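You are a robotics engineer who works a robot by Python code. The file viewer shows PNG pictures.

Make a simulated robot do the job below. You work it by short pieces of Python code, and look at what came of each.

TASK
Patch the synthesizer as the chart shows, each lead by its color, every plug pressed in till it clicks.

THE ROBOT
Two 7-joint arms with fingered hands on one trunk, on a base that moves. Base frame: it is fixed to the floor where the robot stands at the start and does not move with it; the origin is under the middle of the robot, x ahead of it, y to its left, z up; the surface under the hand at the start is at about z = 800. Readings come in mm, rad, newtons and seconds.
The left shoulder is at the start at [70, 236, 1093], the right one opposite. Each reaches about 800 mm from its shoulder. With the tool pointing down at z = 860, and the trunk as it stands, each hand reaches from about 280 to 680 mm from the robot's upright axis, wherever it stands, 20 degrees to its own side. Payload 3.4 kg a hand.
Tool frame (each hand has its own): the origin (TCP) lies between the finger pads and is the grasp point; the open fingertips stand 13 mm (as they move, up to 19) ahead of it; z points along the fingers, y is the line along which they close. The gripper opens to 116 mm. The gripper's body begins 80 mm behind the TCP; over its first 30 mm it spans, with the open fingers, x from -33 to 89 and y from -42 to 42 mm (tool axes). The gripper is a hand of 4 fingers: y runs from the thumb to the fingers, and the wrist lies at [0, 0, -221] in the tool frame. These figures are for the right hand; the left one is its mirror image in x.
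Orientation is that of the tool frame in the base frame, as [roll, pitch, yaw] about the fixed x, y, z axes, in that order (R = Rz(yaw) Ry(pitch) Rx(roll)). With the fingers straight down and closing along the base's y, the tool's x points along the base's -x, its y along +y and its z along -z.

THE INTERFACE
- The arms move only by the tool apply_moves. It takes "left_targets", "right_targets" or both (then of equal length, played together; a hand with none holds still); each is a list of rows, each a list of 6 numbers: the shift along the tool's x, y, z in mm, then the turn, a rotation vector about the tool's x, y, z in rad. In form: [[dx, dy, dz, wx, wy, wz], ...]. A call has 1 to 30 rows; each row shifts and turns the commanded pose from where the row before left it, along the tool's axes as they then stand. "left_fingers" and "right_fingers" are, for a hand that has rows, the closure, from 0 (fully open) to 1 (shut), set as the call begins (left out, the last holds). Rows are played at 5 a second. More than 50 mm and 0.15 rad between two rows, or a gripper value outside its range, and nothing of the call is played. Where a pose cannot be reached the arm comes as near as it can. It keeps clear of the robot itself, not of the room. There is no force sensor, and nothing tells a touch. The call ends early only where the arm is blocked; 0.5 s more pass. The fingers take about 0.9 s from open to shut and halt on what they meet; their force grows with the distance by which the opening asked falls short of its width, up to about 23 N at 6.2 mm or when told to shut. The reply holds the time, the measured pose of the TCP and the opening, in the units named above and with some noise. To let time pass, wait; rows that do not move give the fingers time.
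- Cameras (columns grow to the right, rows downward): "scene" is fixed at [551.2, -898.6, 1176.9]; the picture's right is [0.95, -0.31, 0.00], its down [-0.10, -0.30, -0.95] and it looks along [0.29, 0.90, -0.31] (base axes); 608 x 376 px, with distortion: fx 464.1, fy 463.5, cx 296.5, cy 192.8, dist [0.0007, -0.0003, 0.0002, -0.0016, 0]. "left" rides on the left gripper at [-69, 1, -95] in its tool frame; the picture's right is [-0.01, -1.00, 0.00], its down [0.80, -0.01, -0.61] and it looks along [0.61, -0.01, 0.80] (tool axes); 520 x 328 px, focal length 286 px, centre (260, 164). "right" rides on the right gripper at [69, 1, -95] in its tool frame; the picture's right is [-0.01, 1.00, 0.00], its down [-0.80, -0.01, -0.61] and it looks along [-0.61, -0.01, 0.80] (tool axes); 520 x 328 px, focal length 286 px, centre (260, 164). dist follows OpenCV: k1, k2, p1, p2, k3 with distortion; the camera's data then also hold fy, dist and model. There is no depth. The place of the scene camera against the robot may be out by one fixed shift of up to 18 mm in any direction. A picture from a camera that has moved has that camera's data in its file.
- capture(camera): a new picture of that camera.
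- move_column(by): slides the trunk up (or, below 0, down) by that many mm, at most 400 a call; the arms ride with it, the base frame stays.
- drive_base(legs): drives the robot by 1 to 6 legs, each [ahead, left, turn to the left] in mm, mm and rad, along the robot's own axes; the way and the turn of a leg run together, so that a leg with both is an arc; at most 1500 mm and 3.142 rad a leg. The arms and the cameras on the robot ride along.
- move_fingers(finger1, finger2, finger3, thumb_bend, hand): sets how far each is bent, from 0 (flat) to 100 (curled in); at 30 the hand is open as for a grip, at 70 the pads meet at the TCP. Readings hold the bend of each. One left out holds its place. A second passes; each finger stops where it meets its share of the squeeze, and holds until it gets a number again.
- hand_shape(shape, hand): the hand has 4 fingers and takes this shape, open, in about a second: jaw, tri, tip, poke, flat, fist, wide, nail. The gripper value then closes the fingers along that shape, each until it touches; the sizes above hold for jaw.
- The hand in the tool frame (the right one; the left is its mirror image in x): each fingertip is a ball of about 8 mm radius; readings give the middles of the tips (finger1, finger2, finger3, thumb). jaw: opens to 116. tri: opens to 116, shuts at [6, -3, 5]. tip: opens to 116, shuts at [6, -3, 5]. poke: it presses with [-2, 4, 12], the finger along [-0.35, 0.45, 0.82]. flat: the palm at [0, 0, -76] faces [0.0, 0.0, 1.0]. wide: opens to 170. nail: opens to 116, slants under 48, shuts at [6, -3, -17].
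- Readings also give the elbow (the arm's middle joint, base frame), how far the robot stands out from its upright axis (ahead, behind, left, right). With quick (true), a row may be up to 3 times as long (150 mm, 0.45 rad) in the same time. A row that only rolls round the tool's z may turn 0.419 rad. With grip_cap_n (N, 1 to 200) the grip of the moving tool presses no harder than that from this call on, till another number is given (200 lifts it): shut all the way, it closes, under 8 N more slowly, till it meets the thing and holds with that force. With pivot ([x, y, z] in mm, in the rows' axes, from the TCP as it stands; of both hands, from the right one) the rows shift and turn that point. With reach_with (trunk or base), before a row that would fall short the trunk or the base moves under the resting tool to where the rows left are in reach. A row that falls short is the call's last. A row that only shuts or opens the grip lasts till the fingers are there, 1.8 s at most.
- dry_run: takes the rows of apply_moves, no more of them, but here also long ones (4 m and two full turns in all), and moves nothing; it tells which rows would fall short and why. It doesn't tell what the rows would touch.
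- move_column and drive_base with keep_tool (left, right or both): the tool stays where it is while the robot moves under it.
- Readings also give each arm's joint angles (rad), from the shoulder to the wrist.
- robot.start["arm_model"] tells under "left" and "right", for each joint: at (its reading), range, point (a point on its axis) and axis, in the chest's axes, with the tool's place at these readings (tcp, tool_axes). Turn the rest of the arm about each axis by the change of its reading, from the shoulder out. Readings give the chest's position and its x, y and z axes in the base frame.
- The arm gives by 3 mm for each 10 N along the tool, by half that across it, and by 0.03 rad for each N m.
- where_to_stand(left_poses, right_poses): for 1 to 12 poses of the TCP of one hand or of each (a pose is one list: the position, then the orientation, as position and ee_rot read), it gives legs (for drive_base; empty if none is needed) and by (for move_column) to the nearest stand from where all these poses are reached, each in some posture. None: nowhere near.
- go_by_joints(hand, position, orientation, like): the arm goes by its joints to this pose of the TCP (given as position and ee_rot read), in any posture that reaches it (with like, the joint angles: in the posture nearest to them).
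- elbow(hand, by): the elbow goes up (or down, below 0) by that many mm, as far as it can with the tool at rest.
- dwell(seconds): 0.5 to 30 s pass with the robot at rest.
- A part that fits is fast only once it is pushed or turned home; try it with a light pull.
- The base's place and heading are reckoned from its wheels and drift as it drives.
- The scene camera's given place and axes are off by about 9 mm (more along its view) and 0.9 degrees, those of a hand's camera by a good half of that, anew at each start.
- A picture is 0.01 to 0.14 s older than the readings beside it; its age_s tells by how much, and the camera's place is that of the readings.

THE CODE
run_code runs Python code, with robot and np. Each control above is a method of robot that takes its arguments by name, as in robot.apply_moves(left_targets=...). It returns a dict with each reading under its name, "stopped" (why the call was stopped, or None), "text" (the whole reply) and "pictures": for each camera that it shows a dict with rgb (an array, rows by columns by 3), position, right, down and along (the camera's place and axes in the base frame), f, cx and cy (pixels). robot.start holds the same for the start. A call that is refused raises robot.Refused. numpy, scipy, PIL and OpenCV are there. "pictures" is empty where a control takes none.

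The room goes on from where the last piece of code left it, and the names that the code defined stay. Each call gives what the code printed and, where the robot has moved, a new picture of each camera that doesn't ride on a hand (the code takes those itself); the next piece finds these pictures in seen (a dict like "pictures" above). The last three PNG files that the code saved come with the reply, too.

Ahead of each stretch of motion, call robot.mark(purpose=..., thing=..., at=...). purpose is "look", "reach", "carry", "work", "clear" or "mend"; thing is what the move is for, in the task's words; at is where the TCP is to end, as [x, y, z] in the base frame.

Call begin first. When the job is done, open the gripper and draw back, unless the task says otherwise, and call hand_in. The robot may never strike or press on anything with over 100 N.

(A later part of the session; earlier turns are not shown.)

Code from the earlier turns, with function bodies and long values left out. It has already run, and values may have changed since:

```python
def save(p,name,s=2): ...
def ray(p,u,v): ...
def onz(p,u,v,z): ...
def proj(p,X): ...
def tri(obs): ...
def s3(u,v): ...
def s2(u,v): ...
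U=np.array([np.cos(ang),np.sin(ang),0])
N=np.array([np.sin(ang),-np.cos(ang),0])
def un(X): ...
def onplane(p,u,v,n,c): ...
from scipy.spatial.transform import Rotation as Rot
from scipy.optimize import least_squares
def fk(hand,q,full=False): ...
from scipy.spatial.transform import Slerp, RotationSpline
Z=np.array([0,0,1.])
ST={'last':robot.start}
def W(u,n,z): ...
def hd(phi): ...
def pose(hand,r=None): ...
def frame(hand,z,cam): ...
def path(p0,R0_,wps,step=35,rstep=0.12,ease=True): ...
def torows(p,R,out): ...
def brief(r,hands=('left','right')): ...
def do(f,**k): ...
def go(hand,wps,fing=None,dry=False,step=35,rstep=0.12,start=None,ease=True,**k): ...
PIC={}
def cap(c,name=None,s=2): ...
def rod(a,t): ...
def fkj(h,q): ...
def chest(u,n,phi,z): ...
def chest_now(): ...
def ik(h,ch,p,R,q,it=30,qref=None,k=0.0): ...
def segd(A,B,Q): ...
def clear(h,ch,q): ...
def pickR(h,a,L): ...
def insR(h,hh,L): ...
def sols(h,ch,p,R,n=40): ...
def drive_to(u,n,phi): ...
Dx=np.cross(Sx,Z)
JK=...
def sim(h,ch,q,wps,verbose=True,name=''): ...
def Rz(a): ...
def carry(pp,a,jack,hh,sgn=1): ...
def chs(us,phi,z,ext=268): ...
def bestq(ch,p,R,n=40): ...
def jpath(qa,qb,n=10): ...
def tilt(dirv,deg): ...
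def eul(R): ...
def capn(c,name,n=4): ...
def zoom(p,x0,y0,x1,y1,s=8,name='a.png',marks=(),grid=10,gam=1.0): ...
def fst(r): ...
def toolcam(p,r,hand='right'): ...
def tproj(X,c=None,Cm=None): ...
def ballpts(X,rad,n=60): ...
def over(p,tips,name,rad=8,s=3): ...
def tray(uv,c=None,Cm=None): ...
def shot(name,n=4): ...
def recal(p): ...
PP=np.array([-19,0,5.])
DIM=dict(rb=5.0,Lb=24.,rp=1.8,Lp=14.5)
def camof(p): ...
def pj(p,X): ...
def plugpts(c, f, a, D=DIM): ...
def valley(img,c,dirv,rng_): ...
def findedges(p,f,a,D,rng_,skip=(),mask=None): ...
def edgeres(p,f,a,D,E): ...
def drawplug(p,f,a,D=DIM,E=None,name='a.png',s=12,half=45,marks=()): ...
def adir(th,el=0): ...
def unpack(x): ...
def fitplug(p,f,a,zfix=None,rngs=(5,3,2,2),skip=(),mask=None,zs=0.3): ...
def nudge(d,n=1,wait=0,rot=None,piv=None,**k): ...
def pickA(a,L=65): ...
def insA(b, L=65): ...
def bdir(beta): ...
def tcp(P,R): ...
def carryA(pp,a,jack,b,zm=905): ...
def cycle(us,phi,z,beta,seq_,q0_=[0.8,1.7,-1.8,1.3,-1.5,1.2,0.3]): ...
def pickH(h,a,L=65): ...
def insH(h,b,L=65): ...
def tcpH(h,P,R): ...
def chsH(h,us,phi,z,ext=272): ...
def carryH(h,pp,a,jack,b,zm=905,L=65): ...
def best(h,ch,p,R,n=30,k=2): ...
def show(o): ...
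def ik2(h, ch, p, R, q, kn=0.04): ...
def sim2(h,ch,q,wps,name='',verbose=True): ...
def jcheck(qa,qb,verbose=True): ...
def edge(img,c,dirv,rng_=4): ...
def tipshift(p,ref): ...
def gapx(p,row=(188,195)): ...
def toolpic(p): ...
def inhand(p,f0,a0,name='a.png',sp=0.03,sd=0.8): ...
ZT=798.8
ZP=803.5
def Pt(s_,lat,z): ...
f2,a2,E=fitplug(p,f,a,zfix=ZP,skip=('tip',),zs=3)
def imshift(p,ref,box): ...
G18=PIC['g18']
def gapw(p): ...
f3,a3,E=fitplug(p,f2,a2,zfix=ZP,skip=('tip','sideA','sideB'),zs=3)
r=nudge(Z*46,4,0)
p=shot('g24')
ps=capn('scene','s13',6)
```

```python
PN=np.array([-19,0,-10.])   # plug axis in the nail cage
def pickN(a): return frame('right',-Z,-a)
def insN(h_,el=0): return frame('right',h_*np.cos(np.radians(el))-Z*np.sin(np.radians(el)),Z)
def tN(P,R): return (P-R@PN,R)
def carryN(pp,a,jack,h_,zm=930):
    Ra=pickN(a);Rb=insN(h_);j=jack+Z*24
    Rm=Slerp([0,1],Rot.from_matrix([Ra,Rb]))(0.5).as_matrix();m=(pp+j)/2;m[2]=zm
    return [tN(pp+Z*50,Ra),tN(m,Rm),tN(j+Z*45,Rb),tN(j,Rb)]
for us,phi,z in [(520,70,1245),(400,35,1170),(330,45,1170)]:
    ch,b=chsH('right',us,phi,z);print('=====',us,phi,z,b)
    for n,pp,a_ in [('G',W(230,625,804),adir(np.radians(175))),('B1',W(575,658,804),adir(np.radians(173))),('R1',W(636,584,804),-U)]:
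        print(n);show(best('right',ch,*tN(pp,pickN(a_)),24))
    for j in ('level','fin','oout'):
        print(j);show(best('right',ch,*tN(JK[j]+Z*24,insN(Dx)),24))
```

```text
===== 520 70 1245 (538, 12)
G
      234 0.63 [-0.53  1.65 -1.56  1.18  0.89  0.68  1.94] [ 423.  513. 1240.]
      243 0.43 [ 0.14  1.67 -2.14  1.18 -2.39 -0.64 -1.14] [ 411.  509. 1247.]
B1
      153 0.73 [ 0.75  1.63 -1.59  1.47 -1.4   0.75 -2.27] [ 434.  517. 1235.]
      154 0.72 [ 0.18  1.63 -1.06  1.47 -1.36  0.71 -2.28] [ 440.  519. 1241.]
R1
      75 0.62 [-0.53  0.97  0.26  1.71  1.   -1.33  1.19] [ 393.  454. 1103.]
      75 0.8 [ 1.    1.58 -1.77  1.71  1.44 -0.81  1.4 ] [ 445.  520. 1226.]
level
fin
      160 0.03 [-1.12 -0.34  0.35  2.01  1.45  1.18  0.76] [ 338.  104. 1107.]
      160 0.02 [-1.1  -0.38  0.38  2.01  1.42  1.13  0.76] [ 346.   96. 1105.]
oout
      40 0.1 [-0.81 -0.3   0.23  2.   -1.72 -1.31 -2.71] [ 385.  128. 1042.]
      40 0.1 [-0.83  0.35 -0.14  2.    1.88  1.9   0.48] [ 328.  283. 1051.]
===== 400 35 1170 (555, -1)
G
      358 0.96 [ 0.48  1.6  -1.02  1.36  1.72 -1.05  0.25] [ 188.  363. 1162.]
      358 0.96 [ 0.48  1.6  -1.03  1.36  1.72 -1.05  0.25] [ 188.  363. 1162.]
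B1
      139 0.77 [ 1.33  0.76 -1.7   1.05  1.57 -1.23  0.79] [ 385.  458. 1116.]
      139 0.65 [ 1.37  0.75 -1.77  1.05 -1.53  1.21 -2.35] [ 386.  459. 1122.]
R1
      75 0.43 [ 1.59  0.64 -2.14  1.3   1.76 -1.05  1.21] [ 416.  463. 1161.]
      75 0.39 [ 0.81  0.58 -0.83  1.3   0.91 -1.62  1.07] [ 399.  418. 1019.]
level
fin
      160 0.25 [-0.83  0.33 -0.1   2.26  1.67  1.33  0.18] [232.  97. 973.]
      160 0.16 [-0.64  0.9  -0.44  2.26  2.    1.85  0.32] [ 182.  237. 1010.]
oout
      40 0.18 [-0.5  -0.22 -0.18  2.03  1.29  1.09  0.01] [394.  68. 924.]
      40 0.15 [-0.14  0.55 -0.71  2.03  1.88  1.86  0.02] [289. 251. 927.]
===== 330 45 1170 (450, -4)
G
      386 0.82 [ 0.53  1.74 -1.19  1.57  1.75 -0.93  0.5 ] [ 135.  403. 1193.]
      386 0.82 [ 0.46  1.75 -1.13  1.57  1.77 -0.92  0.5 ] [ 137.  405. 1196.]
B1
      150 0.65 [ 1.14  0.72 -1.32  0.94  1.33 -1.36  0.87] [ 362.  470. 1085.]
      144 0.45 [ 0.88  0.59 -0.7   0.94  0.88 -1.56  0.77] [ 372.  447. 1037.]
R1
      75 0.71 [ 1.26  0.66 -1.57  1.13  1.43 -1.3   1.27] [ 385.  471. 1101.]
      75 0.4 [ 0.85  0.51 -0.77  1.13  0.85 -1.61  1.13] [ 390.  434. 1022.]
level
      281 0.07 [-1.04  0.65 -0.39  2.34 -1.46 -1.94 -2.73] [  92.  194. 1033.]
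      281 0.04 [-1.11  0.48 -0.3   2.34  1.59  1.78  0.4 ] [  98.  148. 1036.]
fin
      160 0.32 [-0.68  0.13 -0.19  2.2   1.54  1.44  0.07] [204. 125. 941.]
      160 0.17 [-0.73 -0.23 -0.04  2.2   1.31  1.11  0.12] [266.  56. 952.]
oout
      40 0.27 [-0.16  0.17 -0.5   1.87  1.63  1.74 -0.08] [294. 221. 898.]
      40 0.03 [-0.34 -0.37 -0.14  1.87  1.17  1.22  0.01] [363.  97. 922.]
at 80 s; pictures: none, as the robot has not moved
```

```python
J1=PIC['j1'];zoom(J1,50,20,410,170,4,'a.png',grid=20)
def chs2(us,ns,phi,z):
    a=np.radians(phi);ub=us-(67*np.sin(a)-236*np.cos(a));nb=ns-(67*np.cos(a)+236*np.sin(a))
    return chest(ub,nb,phi,z),(round(ub),round(nb))
for us,ns,phi,z in [(450,20,45,1170),(480,60,20,1150),(430,-20,70,1200)]:
    ch,b=chs2(us,ns,phi,z);print('=====',us,ns,phi,z,b)
    q0_=[-0.3,0.4,-0.3,2.0,1.5,1.0,0.1]
    for j,h_ in (('level',Dx),('ampin',Dx),('fout',Dx),('oout',N)):
        q,e=ik('right',ch,*tN(JK[j]+Z*24,insN(h_)),q0_,60);print(j,q,round(e,3),clear('right',ch,q))
        o=[x for x in best('right',ch,*tN(JK[j]+Z*24,insN(h_)),16,9) if abs(x[2][6])<1.6];show(o[:1])
```

```text
zoom a.png px = 50-0.5+X/4, 20-0.5+Y/4
===== 450 20 45 1170 (570, -194)
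level [-1.07  0.44  0.46  2.09  2.03  1.1   0.45] 0.0 (array([469.23, 281.58, 280.55]), array([ 217.73,  -30.65, 1032.15]))
      281 0.09 [ 0.22  1.7  -1.56  2.08  2.78  1.85  1.22] [ 255.  213. 1178.]
ampin [-1.01  0.49  0.52  1.99  2.08  1.03  0.44] 0.0 (array([469.23, 280.45, 280.45]), array([ 219.19,  -11.26, 1024.21]))
      280 0.33 [-0.57 -0.07  0.83  1.99  1.87  0.43  0.06] [357. -71. 928.]
fout [-0.65  0.34  0.22  2.08  1.93  1.2   0.11] 0.0 (array([462.09, 175.27, 160.97]), array([288.53,  -5.37, 949.22]))
      161 0.43 [-0.71  0.7   0.06  2.08  2.13  1.5   0.26] [244.  66. 994.]
oout [-0.47  0.56  0.15  1.89  2.04  0.84  0.16] 0.0 (array([425.77, 126.82,  99.16]), array([289.71,  70.43, 952.76]))
      99 0.62 [-0.49  0.77  0.03  1.89  2.12  1.01  0.27] [268. 107. 984.]
===== 480 60 20 1150 (679, -84)
level [-1.1   0.6   0.39  2.2   1.93  0.92  0.49] 0.0 (array([417.48, 281.58, 280.55]), array([ 263.52,  -56.5 , 1027.23]))
      281 0.25 [-0.9   0.19  0.49  2.2   1.8   0.53  0.31] [353. -98. 964.]
ampin [-0.99  0.63  0.41  2.1   2.    0.85  0.45] 0.0 (array([417.48, 280.45, 280.45]), array([ 262.89,  -35.74, 1011.47]))
      280 0.41 [-0.64  0.03  0.63  2.1   1.98  0.26 -0.04] [408. -66. 917.]
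fout [-0.72  0.43  0.01  2.25  1.85  1.04  0.09] 0.0 (array([417.48, 175.27, 160.97]), array([324.01, -33.86, 944.27]))
      161 0.26 [-0.71  0.28  0.06  2.25  1.79  0.9   0.05] [357. -55. 933.]
oout [-0.45  0.57 -0.09  2.09  1.99  0.69  0.05] 0.0 (array([406.36, 126.82,  99.15]), array([317.81,  40.92, 929.18]))
      99 0.42 [ 0.71  1.29 -1.58  2.09  2.32  1.4   0.57] [ 264.  210. 1071.]
===== 430 -20 70 1200 (448, -265)
level [-1.08  0.33  0.56  1.9   2.14  1.25  0.53] 0.0 (array([522.2 , 281.59, 280.56]), array([ 196.09,    3.5 , 1057.66]))
      281 0.22 [-0.93  0.13  0.68  1.9   2.    1.06  0.41] [ 222.  -40. 1021.]
ampin [-1.05  0.39  0.61  1.79  2.18  1.18  0.55] 0.0 (array([519.67, 280.45, 280.45]), array([ 199.45,   21.7 , 1056.39]))
      280 0.27 [-0.88  0.18  0.75  1.79  2.03  0.97  0.41] [ 228.  -21. 1014.]
fout [-0.65  0.31  0.46  1.85  2.03  1.32  0.21] 0.0 (array([478.45, 175.28, 160.98]), array([271.19,  22.52, 979.92]))
      161 0.16 [-0.22 -0.24  0.92  1.85  1.56  0.7   0.05] [407. -74. 932.]
oout [-0.57  0.57  0.39  1.64  2.08  0.95  0.34] 0.0 (array([431.17, 126.83,  99.16]), array([284.34,  94.47, 997.21]))
      99 0.51 [-0.64  0.74  0.29  1.64  2.19  1.09  0.44] [ 275.  126. 1026.]
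at 80 s; pictures: a.png
```

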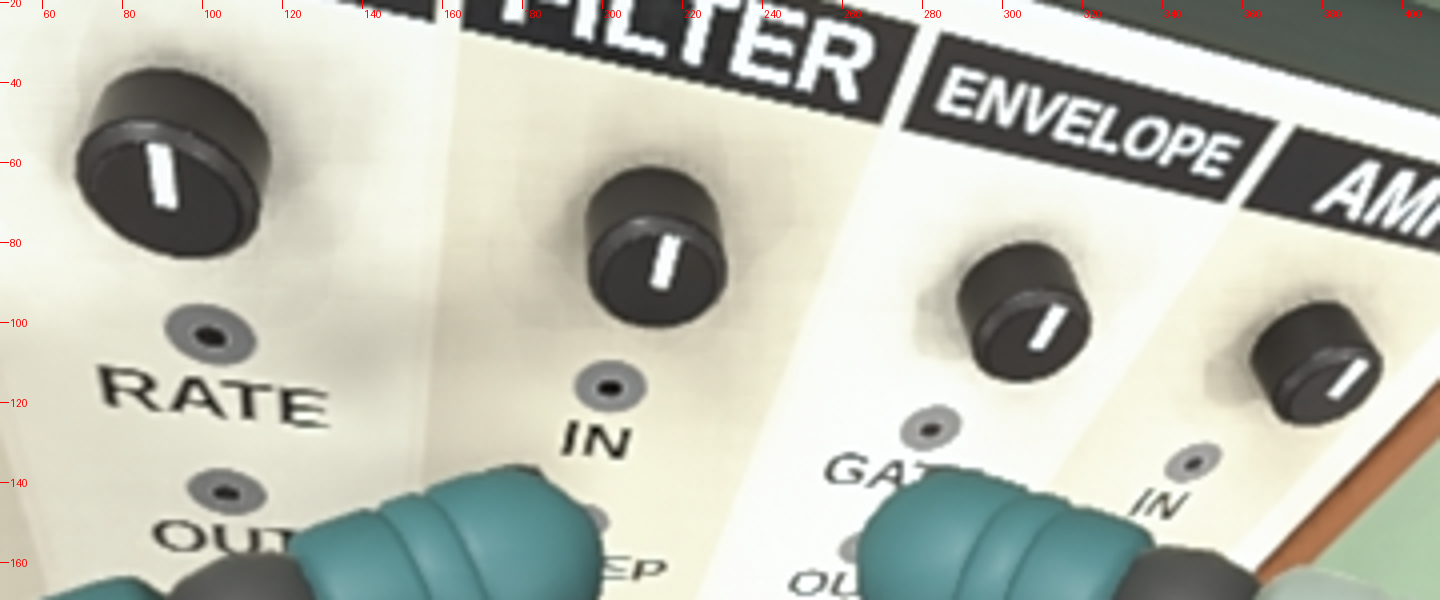

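```python
ch=chest_now();t,R=pose('right');q0=np.array(ST['last']['right_joint angles'])
aB=adir(np.radians(173))
w1=(W(400,670,930),pickA(aB,30))
ql=sim2('right',ch,q0,[w1])
hovB=(W(590,680,935),pickN(aB))
qh,e=ik('right',ch,*hovB,[0.9,1.8,-1.7,1.5,1.6,-1.0,0.8]);print(qh,e);jcheck(ql,qh)
```

```text
[ 0.44  2.06 -1.39  1.71 -1.55  1.07  0.89] elb [ 396.  478. 1342.] clr [243. 190. 200.] margin 0.50 j2 err 0.000
[ 1.05  1.88 -1.49  1.6   1.73 -1.15  0.8 ] 1.3826531587721668e-05
0.0 [400. 670. 930.] [-0.5   0.06 -0.87] low [411. 689. 907.] min n 600.0 [286. 213. 216.]
0.1 [488. 658. 903.] [-0.13 -0.01 -0.99] low [506. 639. 885.] min n 587.0 [285. 212. 209.]
0.2 [575. 669. 909.] [ 0.23  0.03 -0.97] low [590. 694. 897.] min n 595.0 [283. 212. 203.]
0.3 [641. 702. 937.] [ 0.49  0.17 -0.85] low [614. 708. 930.] min n 624.0 [282. 211. 208.]
0.4 [674. 749. 973.] [ 0.61  0.37 -0.7 ] low [650. 746. 959.] min n 644.0 [280. 211. 216.]
0.5 [ 673.  795. 1000.] [ 0.57  0.57 -0.59] low [654. 784. 982.] min n 663.0 [279. 211. 217.]
0.6 [ 648.  827. 1007.] [ 0.42  0.7  -0.58] low [579. 780. 983.] min n 683.0 [277. 211. 219.]
0.7 [614. 833. 993.] [ 0.22  0.72 -0.66] low [568. 762. 973.] min n 697.0 [274. 211. 221.]
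0.8 [587. 807. 967.] [ 0.06  0.59 -0.8 ] low [561. 811. 948.] min n 701.0 [272. 211. 223.]
0.9 [578. 753. 942.] [-0.01  0.34 -0.94] low [554. 746. 922.] min n 669.0 [270. 212. 226.]
1.0 [590. 680. 935.] [-0. -0. -1.] low [569. 663. 919.] min n 608.0 [267. 213. 210.]
ends 930.0 935.0 lowest 903.0 dev 174
at 80 s; pictures: none, as the robot has not moved
```

```python
robot.mark(purpose='reach',thing='blue plug',at=[float(v) for v in hovB[0]])
r=go('right',[w1],fing=0.81);fst(r)
r=do(robot.go_by_joints,hand='right',position=[float(v) for v in hovB[0]],orientation=eul(hovB[1]),like=[float(v) for v in qh]);brief(r,('right',));fst(r)
p=shot('b1');save(p,'a.png')
SC=capn('scene','s14',8);zoom(SC,295,180,425,275,9,'b.png')
```

```text
t 82.5 stopped None base [419.8, 331.5, 0.342] chest [419.3, 330.3, 1245.4]
right p [ 732.2 -268.5  929.1] un [400.05 669.45 929.1 ] gap 22.4 q [0.469, 2.061, -1.407, 1.707, -1.559, 1.08, 0.887] elb un [ 395.44  476.69 1342.5 ]
 err [-0.3   0.46 -0.9 ] [0.13 0.33 0.03]
82.5 [[19.7, 19.3, -18.5], [-19.0, 19.0, -17.7], [-19.4, -18.9, -18.1], [19.2, -18.4, -16.9]] [67.0, 67.0, 67.0, 48.0] 22.4 nail
t 86.0 stopped None base [419.8, 331.5, 0.342] chest [419.8, 329.2, 1242.6]
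right p [ 887.3 -157.5  935.4] un [590.44 680.8  935.4 ] gap 22.4 q [0.942, 1.902, -1.417, 1.616, 1.766, -1.121, 0.794] elb un [ 388.66  491.41 1283.1 ]
86.0 [[19.7, 19.3, -18.5], [-19.0, 19.0, -17.7], [-19.4, -18.9, -18.1], [19.2, -18.4, -16.9]] [67.0, 67.0, 67.0, 48.0] 22.4 nail
zoom b.png px = 295-0.5+X/9, 180-0.5+Y/9
at 86 s; pictures: scene, a.png, b.png
```

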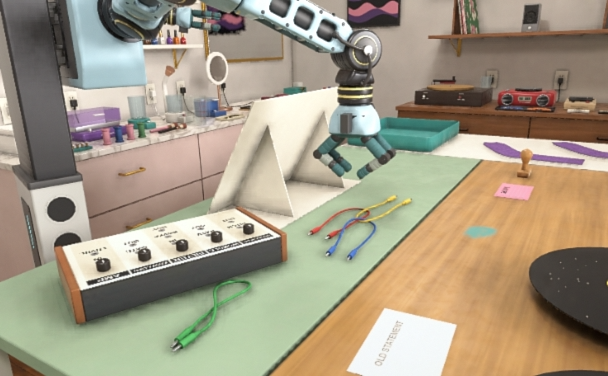

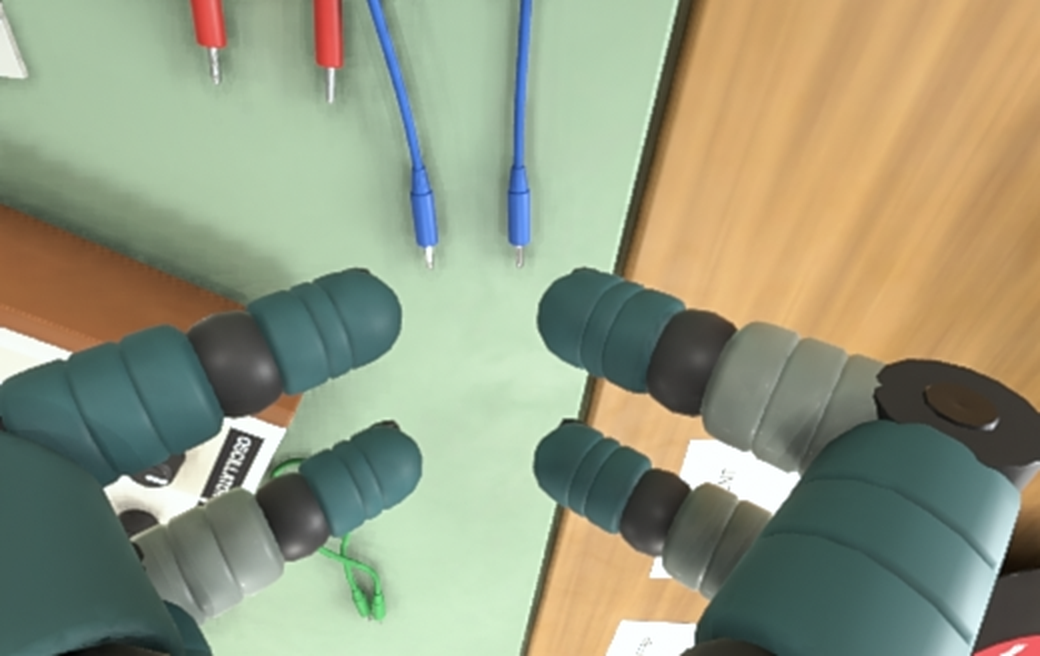

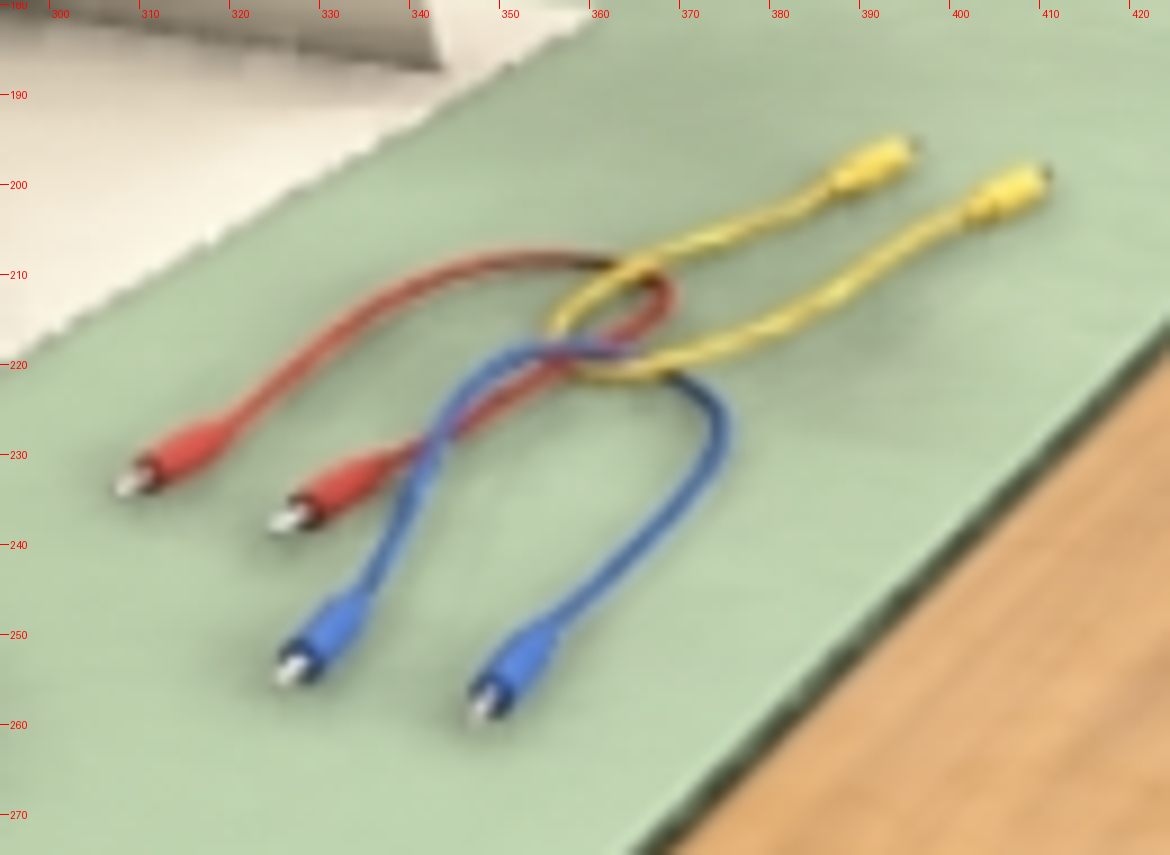

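```python
B1=PIC['b1']
PL={}
for n,fr_,sh_ in [('B1',(213.5,121.5),(211,98)),('B2',(259,121),(259,96.5)),('R1',(105.5,22),(103.5,0)),('R2',(164,32),(163.5,2))]:
    f=onz(B1,*fr_,ZP);a=f-onz(B1,*sh_,ZP);a/=np.linalg.norm(a);print(n,end=' ')
    if n[0]=='B': f,a,E=fitplug(B1,f,a,zfix=ZP,zs=0.1,skip=('tip',),rngs=(3,2,2))
    else: print(un(f),un(a))
    PL[n]=(f,a)
f,a=PL['B1'];Rg=pickN(a)
NT=np.array([-19,0,-17.8])
g=f-a*20.5;g[2]=ZT+12+22
print('Q left tip',un(g-a*38-Rg[:,1]*16),un(g-a*38+Rg[:,1]*16))
tg=(g-Rg@NT,Rg)
robot.mark(purpose='reach',thing='blue plug',at=[float(v) for v in tg[0]-Z*22])
r=go('right',[(tg[0]+Z*25,Rg),tg],fing=0.85,step=30,start=(B1['t'],B1['R']));fst(r)
p=shot('b2');save(p,'a.png')
f2,a2,E=fitplug(p,f,a,zfix=ZP,zs=0.1,skip=('tip',),rngs=(5,3,2));drawplug(p,f2,a2,DIM,E,'b.png',10)
```

```text
B1 fit [538.19 654.54 803.5 ] 172.1 rms 0.19 {'sideA': 14, 'sideB': 14, 'front': 17, 'shoulder': 17}
B2 fit [543.48 695.15 803.51] 172.3 rms 0.22 {'sideA': 14, 'sideB': 14, 'front': 17, 'shoulder': 17}
R1 [609.56 575.8  803.5 ] [-0.99 -0.11  0.  ]
R2 [607.59 616.96 803.5 ] [-1.   -0.07  0.  ]
Q left tip [593.95 630.68 832.8 ] [598.33 662.38 832.8 ]
t 87.7 stopped None base [419.8, 331.5, 0.342] chest [419.8, 329.2, 1242.6]
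right p [ 857.2 -140.8  815.5] un [577.56 648.88 815.5 ] gap 17.0 q [0.82, 1.74, -1.648, 1.567, 1.747, -0.759, 0.845] elb un [ 418.43  508.04 1255.8 ]
 err [0.03 0.35 0.5 ] [ 0.1   0.11 -0.24]
87.7 [[19.2, 17.0, -17.3], [-19.3, 17.1, -16.7], [-18.5, -16.3, -17.6], [19.3, -16.6, -16.7]] [70.0, 70.0, 70.0, 48.0] 17.0 nail
fit [539.49 654.72 803.59] 172.1 rms 0.31 {'sideA': 14, 'sideB': 14, 'front': 17, 'shoulder': 17}
at 88 s; pictures: scene, a.png, b.png
```

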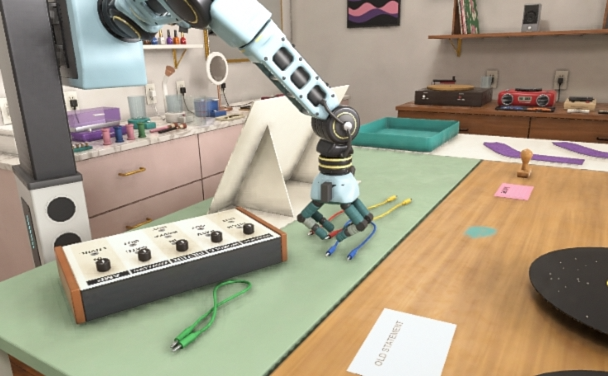

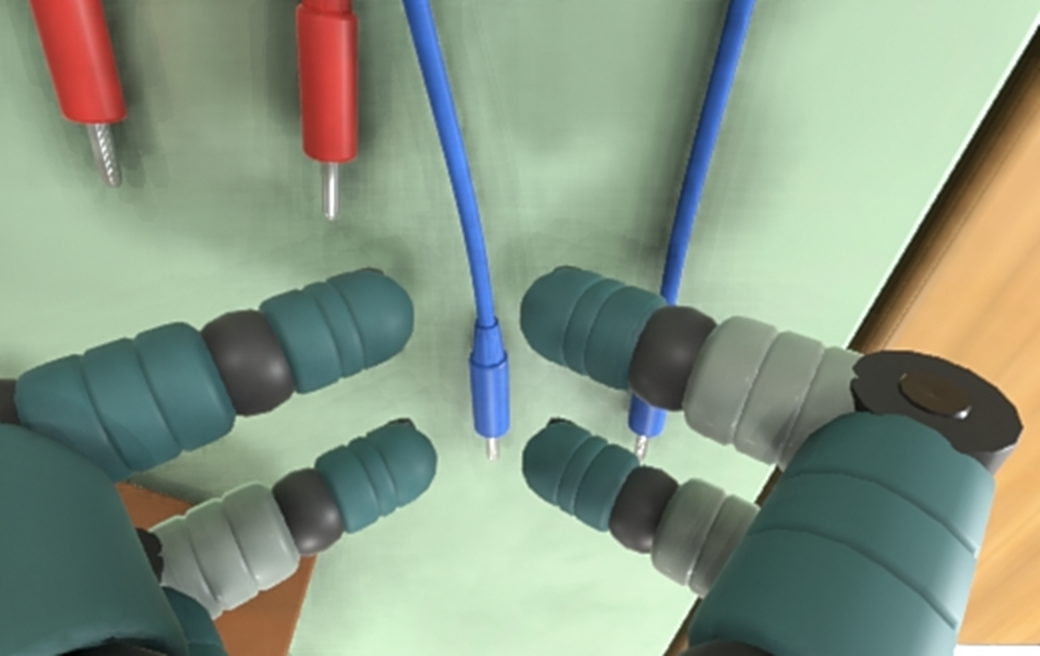

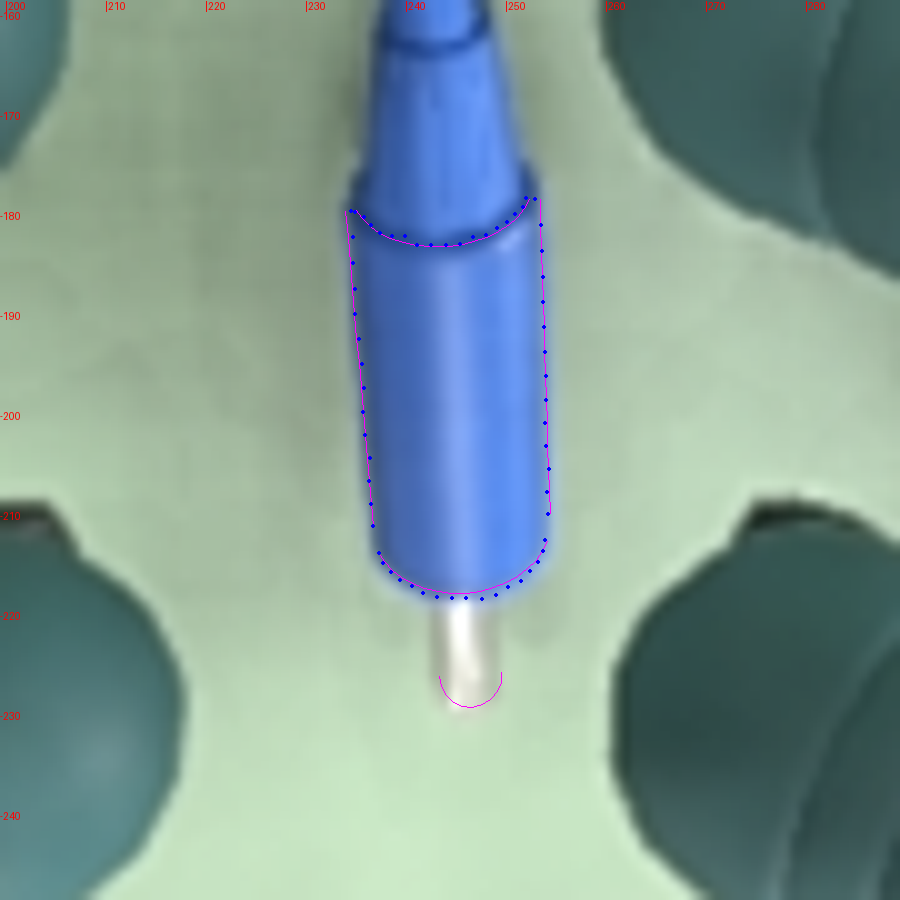

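```python
B2=PIC['b2'];NT=np.array([-19,0,-17.2])
f,a=f2,a2;Rg=pickN(a);g=f-a*20.5;g[2]=ZT+11.4
tg=(g-Rg@NT,Rg)
r=go('right',[(tg[0]+Z*6,Rg),tg],step=10,start=(B2['t'],B2['R']));fst(r)
p=shot('b3');print('ball',un(p['t']+p['R']@NT));zoom(p,190,120,300,280,6,'a.png')
r=do(robot.apply_moves,right_targets=[[0.]*6],right_fingers=1.0,grip_cap_n=5);fst(r)
p=shot('b4');print('ball',un(p['t']+p['R']@NT));zoom(p,190,120,300,280,6,'b.png')
robot.mark(purpose='carry',thing='blue plug to AMP IN',at=[float(v) for v in pose('right')[0]+Z*16])
r=nudge(Z*16,2,0)
p=shot('b5');print('ball',un(p['t']+p['R']@NT));zoom(p,190,120,300,280,6,'c.png')
```

```text
t 88.9 stopped None base [419.8, 331.5, 0.342] chest [419.9, 329.2, 1242.6]
right p [ 859.7 -142.4  793.3] un [578.5  651.69 793.3 ] gap 17.0 q [0.796, 1.674, -1.672, 1.503, 1.756, -0.709, 0.834] elb un [ 427.16  512.03 1239.9 ]
 err [ 1.43 -1.95  0.3 ] [-0.15  0.01  0.12]
88.9 [[19.2, 17.0, -17.3], [-19.3, 17.1, -16.7], [-18.5, -16.3, -17.6], [19.3, -16.6, -16.7]] [70.0, 70.0, 70.0, 48.0] 17.0 nail
ball [560.08 653.74 810.42]
zoom a.png px = 190-0.5+X/6, 120-0.5+Y/6
90.1 [[18.5, 7.6, -16.2], [-18.7, 9.2, -16.6], [-19.3, -8.1, -17.4], [18.9, -7.5, -15.8]] [75.0, 74.0, 75.0, 54.0] 0.0 nail
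ball [560.06 653.4  810.7 ]
zoom b.png px = 190-0.5+X/6, 120-0.5+Y/6
moved [-0.06  0.08 13.6 ] P [559.58 654.13 802.14]
91.2 [[18.5, 7.6, -16.2], [-18.7, 9.2, -16.6], [-19.2, -7.4, -18.8], [18.9, -7.5, -15.8]] [75.0, 75.0, 76.0, 54.0] 0.0 nail
ball [559.74 653.06 824.94]
zoom c.png px = 190-0.5+X/6, 120-0.5+Y/6
at 91 s; pictures: scene, a.png, b.png, c.png
```

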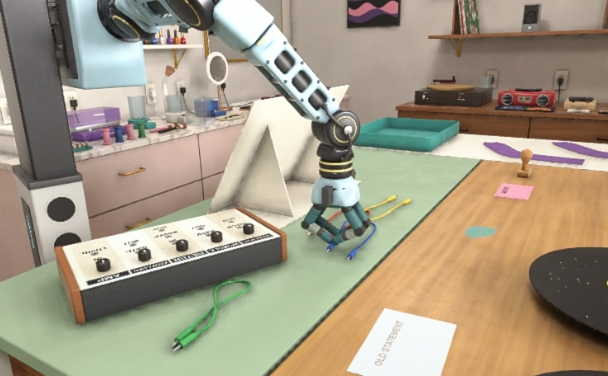

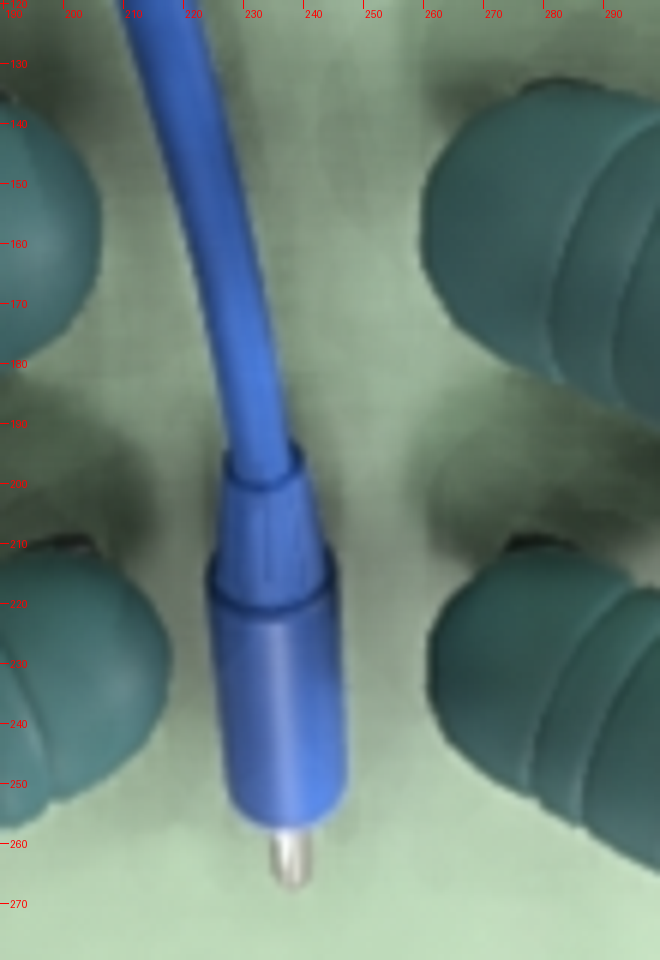

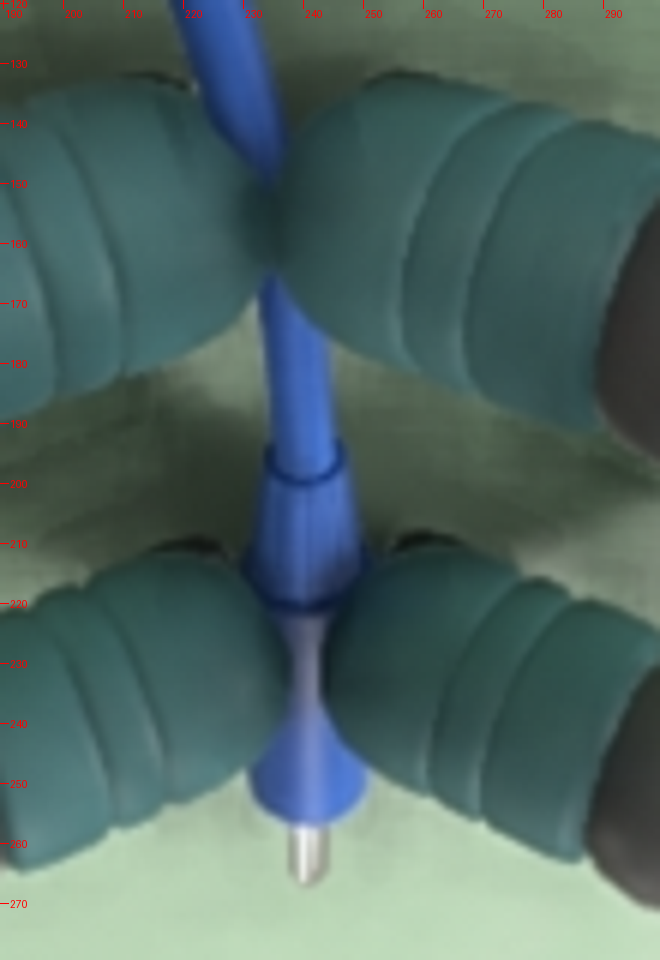

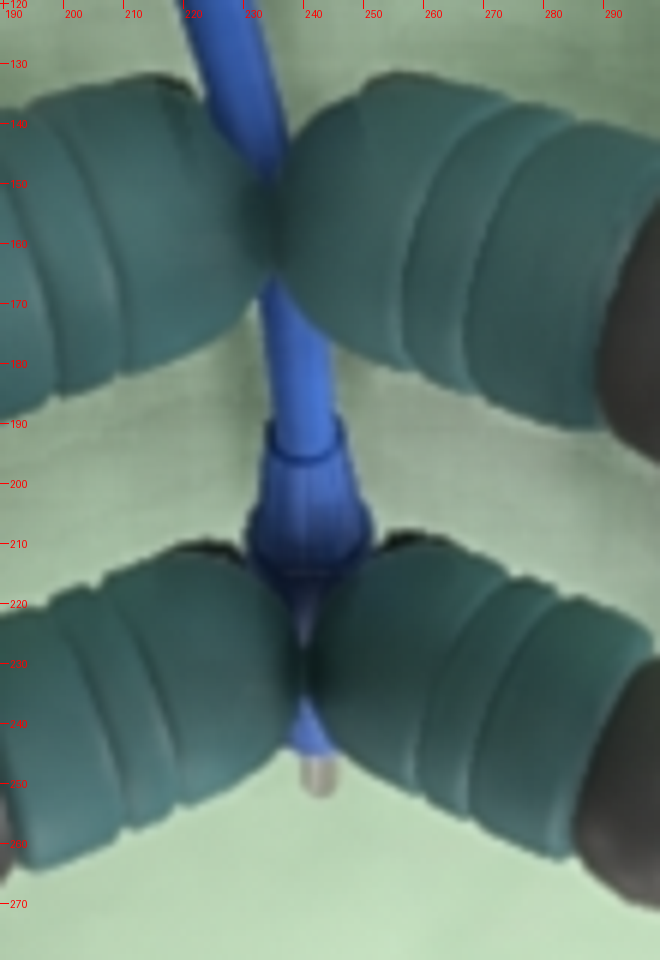

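```python
ps=capn('scene','s15',8);zoom(ps,305,215,375,270,16,'a.png')
B5=PIC['b5'];q=toolpic(B5)
def fit6(p,f0,a0,skip=(),mask=None,name=None,rngs=(4,3,2,2),sp=0.3,sd=5,extra=None):
    q=toolpic(p);e1=np.array([0,1,0.]);e2=np.cross(a0,e1);e2/=np.linalg.norm(e2)
    def up(x):
        a=a0+e1*x[3]+e2*x[4];a/=np.linalg.norm(a);return f0+a0*x[0]+e1*x[1]+e2*x[2],a
    x=np.zeros(5)
    for rg in rngs:
        E=findedges(q,*up(x),DIM,rg,skip,mask)
        def rs(x):
            f,a=up(x);return np.r_[edgeres(q,f,a,DIM,E)/0.3,x[2]/sd,x[4]/sp,extra(q,f,a) if extra else []]
        x=least_squares(rs,x,loss='soft_l1').x
    f,a=up(x)
    if name: drawplug(q,f,a,DIM,E,name,10)
    return f,a
def solve_pts(q,obs,f0,a0,w=0.5):
    # obs: list of (s along axis, r toward the camera side, u, v)
    def up(x):
        a=np.array([-np.cos(x[3])*np.cos(x[4]),np.sin(x[4]),np.sin(x[3])*np.cos(x[4])]);return x[:3],a
    def rs(x):
        f,a=up(x);v=q['position']-f;e=v-a*(v@a);e/=np.linalg.norm(e)
        return np.concatenate([(pj(q,f+a*s+e*r)-[u,v_])/w for s,r,u,v_ in obs])
    s=least_squares(rs,np.r_[f0,0,0]);f,a=up(s.x);print('f',f,'pitch',np.degrees(s.x[3]).round(1),'yaw',np.degrees(s.x[4]).round(1),'res',(s.fun*w).round(1),'P-plane',f+a*((-19-f[0])/a[0]));return f,a
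solve_pts(toolpic(PIC['b4']),[(13,0,241,265.5),(0,4.75,240.7,257),(-24,4.4,240.3,221.3),(-36,2.7,240,199.7)],[-39,0,-10],None)
solve_pts(q,[(13,0,242.7,250.3),(0,4.75,241.7,245.3),(-24,4.4,240.6,215),(-36,2.7,240,196.7)],[-39,0,-5],None)
```

```text
zoom a.png px = 305-0.5+X/16, 215-0.5+Y/16
f [-52.39  -1.32  -2.22] pitch -5.8 yaw -1.8 res [-0.1  0.2  0.1 -0.3  0.   0.4 -0.  -0.2] P-plane [-19.    -0.25   1.17]
f [-53.98  -1.2    6.84] pitch 2.4 yaw -1.1 res [-0.4  0.3  0.4 -0.6  0.1  0.7 -0.1 -0.4] P-plane [-19.    -0.56   5.37]
at 91 s; pictures: a.png
```

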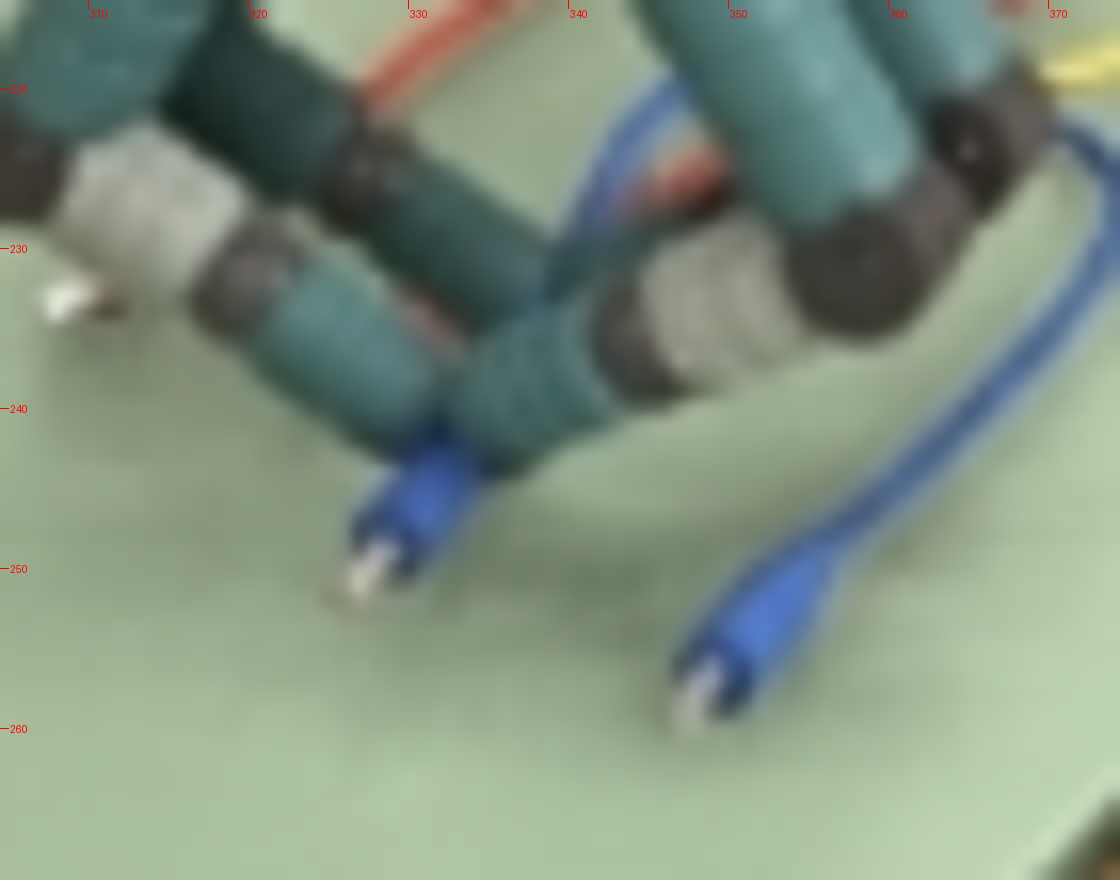

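```python
q4=toolpic(PIC['b4'])
def onplaneT(q,u,v,z):
    o,d=ray(q,u,v);return o+d*(z-o[2])/d[2]
for n,uv,z in [('tip',(241,265.5),-10),('front top',(240.7,257),-14.75),('shoulder top',(240.3,221.3),-14.4),('relief top',(240,199.7),-12.7),('cord',(225,130),-7.5)]:
    print(n,onplaneT(q4,*uv,z))
Lr=12
for z in (-10,-8,-6,-4,-2,0):
    print(z,[onplaneT(q,*uv,z-dz)[0].round(1) for uv,dz in [((242.7,250.3),0),((241.7,245.3),4.75),((240.6,215),4.4),((240,196.7),2.7)]])
zoom(PIC['b5'],205,175,275,260,13,'a.png',gam=0.6);zoom(PIC['b5'],195,110,275,185,13,'b.png',gam=0.6)
```

```text
tip [-55.09  -0.94 -10.  ]
front top [-40.7   -0.23 -14.75]
shoulder top [-15.98   0.73 -14.4 ]
relief top [ -5.04   1.05 -12.7 ]
cord [24.09 -3.06 -7.5 ]
-10 [np.float64(-42.2), np.float64(-31.8), np.float64(-12.1), np.float64(-3.4)]
-8 [np.float64(-45.0), np.float64(-34.5), np.float64(-14.3), np.float64(-5.3)]
-6 [np.float64(-47.8), np.float64(-37.2), np.float64(-16.6), np.float64(-7.3)]
-4 [np.float64(-50.7), np.float64(-40.0), np.float64(-18.8), np.float64(-9.2)]
-2 [np.float64(-53.5), np.float64(-42.7), np.float64(-21.0), np.float64(-11.2)]
0 [np.float64(-56.3), np.float64(-45.4), np.float64(-23.2), np.float64(-13.2)]
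zoom a.png px = 205-0.5+X/13, 175-0.5+Y/13
zoom b.png px = 195-0.5+X/13, 110-0.5+Y/13
at 91 s; pictures: a.png, b.png
```

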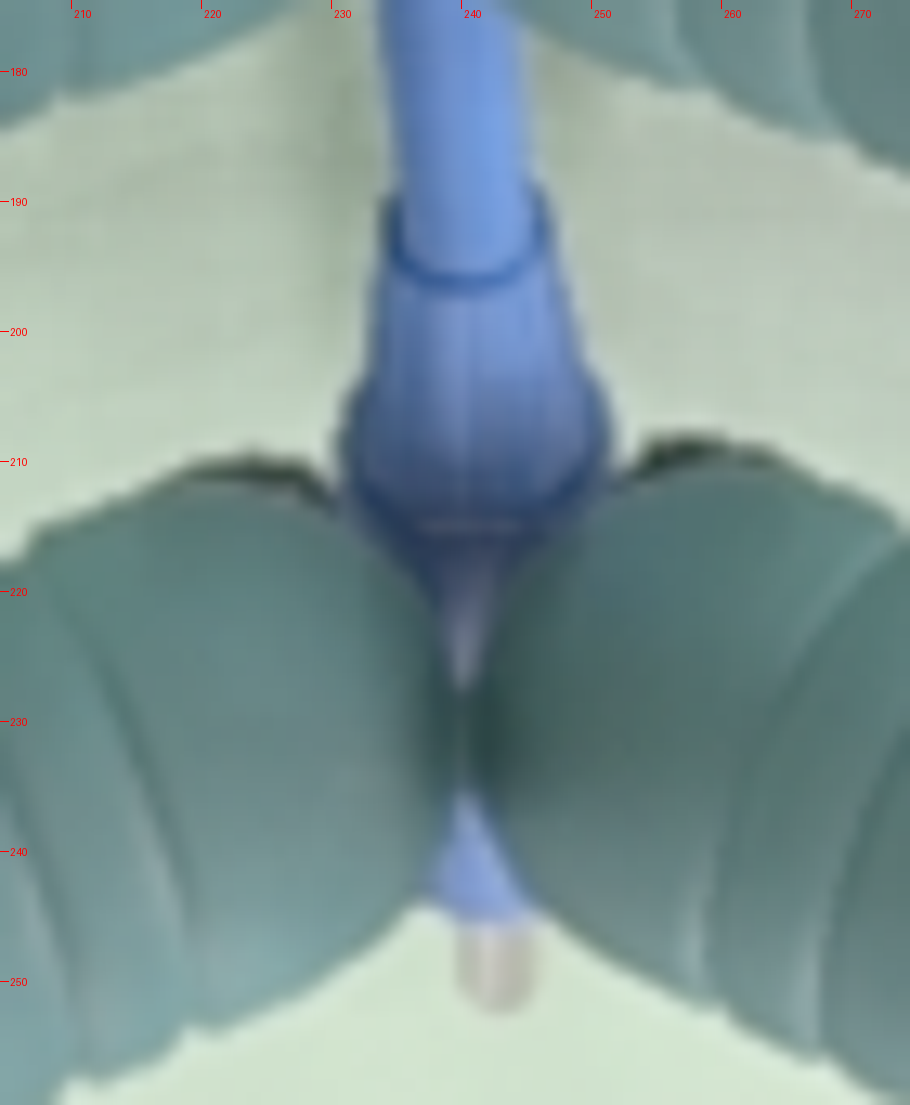

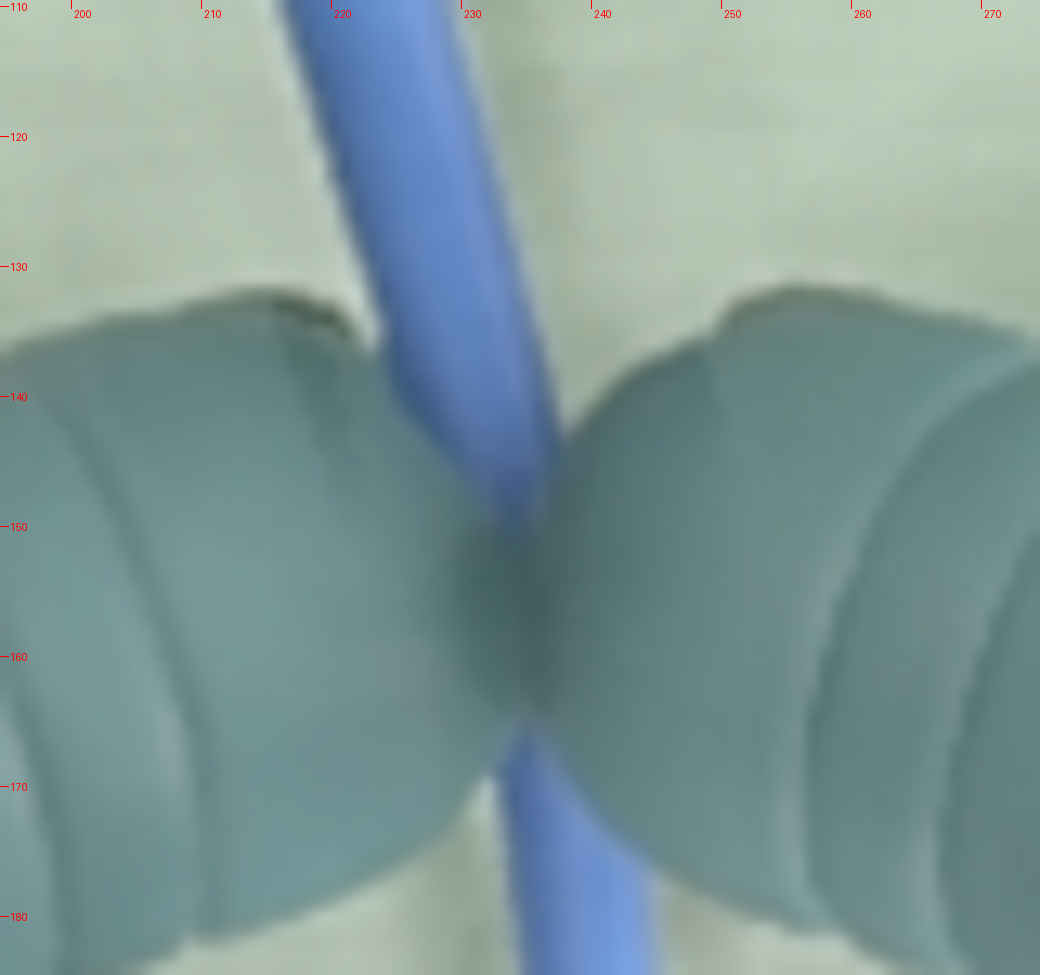

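```python
import inspect
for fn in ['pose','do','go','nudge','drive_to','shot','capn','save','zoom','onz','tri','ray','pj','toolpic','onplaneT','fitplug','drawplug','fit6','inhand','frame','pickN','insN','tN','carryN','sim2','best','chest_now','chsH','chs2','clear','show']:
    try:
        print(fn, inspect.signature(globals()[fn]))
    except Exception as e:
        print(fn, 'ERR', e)
print(list(PIC.keys()))
print(ST['last'].keys())
p=shot('c1')
save(p,'c1')
s=capn('scene','s_c1',4)
```

```text
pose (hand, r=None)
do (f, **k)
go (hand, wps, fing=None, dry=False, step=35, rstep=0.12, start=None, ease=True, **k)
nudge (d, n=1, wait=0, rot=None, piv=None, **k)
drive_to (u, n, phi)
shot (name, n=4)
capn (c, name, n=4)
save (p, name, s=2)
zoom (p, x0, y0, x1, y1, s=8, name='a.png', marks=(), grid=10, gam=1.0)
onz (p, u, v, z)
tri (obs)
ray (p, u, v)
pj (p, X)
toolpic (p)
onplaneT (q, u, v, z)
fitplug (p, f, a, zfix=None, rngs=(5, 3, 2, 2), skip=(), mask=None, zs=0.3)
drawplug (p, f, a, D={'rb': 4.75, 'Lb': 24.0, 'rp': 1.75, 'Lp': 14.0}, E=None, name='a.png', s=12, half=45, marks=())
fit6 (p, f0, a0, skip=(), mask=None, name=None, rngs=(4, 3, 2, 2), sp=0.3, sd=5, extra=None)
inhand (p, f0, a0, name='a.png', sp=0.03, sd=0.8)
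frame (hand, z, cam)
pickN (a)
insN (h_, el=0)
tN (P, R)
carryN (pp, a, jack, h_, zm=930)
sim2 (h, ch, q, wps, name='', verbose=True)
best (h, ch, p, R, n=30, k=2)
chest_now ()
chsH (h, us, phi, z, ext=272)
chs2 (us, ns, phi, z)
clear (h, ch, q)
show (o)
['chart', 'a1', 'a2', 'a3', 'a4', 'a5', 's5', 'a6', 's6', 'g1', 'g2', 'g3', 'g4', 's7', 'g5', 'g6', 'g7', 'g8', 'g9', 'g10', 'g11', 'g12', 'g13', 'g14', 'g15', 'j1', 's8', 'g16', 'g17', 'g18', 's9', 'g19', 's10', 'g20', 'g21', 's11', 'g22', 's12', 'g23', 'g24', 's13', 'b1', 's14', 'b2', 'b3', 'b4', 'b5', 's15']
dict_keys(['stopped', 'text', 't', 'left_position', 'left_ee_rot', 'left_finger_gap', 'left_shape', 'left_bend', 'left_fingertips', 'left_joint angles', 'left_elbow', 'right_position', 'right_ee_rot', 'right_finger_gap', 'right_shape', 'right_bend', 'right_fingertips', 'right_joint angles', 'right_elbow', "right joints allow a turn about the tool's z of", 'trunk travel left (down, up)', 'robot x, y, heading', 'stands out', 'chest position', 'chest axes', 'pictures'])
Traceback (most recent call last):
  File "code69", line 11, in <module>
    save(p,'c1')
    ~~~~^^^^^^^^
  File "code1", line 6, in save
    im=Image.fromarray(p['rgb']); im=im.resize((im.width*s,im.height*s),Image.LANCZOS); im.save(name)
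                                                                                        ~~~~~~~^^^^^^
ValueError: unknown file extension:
at 91 s; pictures: none, as the robot has not moved
```

```python
save(PIC['c1'],'c1.png')
s=capn('scene','s_c1',4)
save(s,'s.png')
save(PIC['j1'],'j1.png')
print(ST['last']['text'])
```

```text
t: 91.2
left_position: [822.6, 820.8, 1255.1]
left_ee_rot: [-3.121, 1.418, 3.035]
left_finger_gap: 115.7
left_shape: jaw
left_bend: [30.0, 30.0, 30.0, 30.0]
left_fingertips: [[-18.5, 65.3, 4.9], [19.8, 65.9, 4.6], [18.9, -66.2, 4.8], [-18.6, -65.4, 5.3]]
left_joint angles: [1.279, 1.726, -1.155, 2.082, -1.063, 0.262, -1.977]
left_elbow: [297.4, 828.3, 1257.0]
right_position: [859.5, -142.3, 807.1]
right_ee_rot: [3.138, 0.002, 0.819]
right_finger_gap: 0.0
right_shape: nail
right_bend: [75.0, 75.0, 76.0, 54.0]
right_fingertips: [[18.5, 7.6, -16.2], [-18.7, 9.2, -16.6], [-19.2, -7.4, -18.8], [18.9, -7.5, -15.8]]
right_joint angles: [0.805, 1.717, -1.646, 1.548, 1.737, -0.74, 0.85]
right_elbow: [647.2, -130.3, 1251.5]
right joints allow a turn about the tool's z of: [2.094, -3.84]
trunk travel left (down, up): [-753.0, 187.0]
robot x, y, heading: [419.8, 331.5, 0.342]
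stands out: [593.0, 263.0, 572.0, 663.0]
chest position: [419.6, 329.3, 1242.6]
chest axes: [[0.9417, 0.3366, -0.0011], [-0.3366, 0.9417, 0.0003], [0.0012, 0.0001, 1.0]]
at 91 s; pictures: c1.png, s.png, j1.png
```

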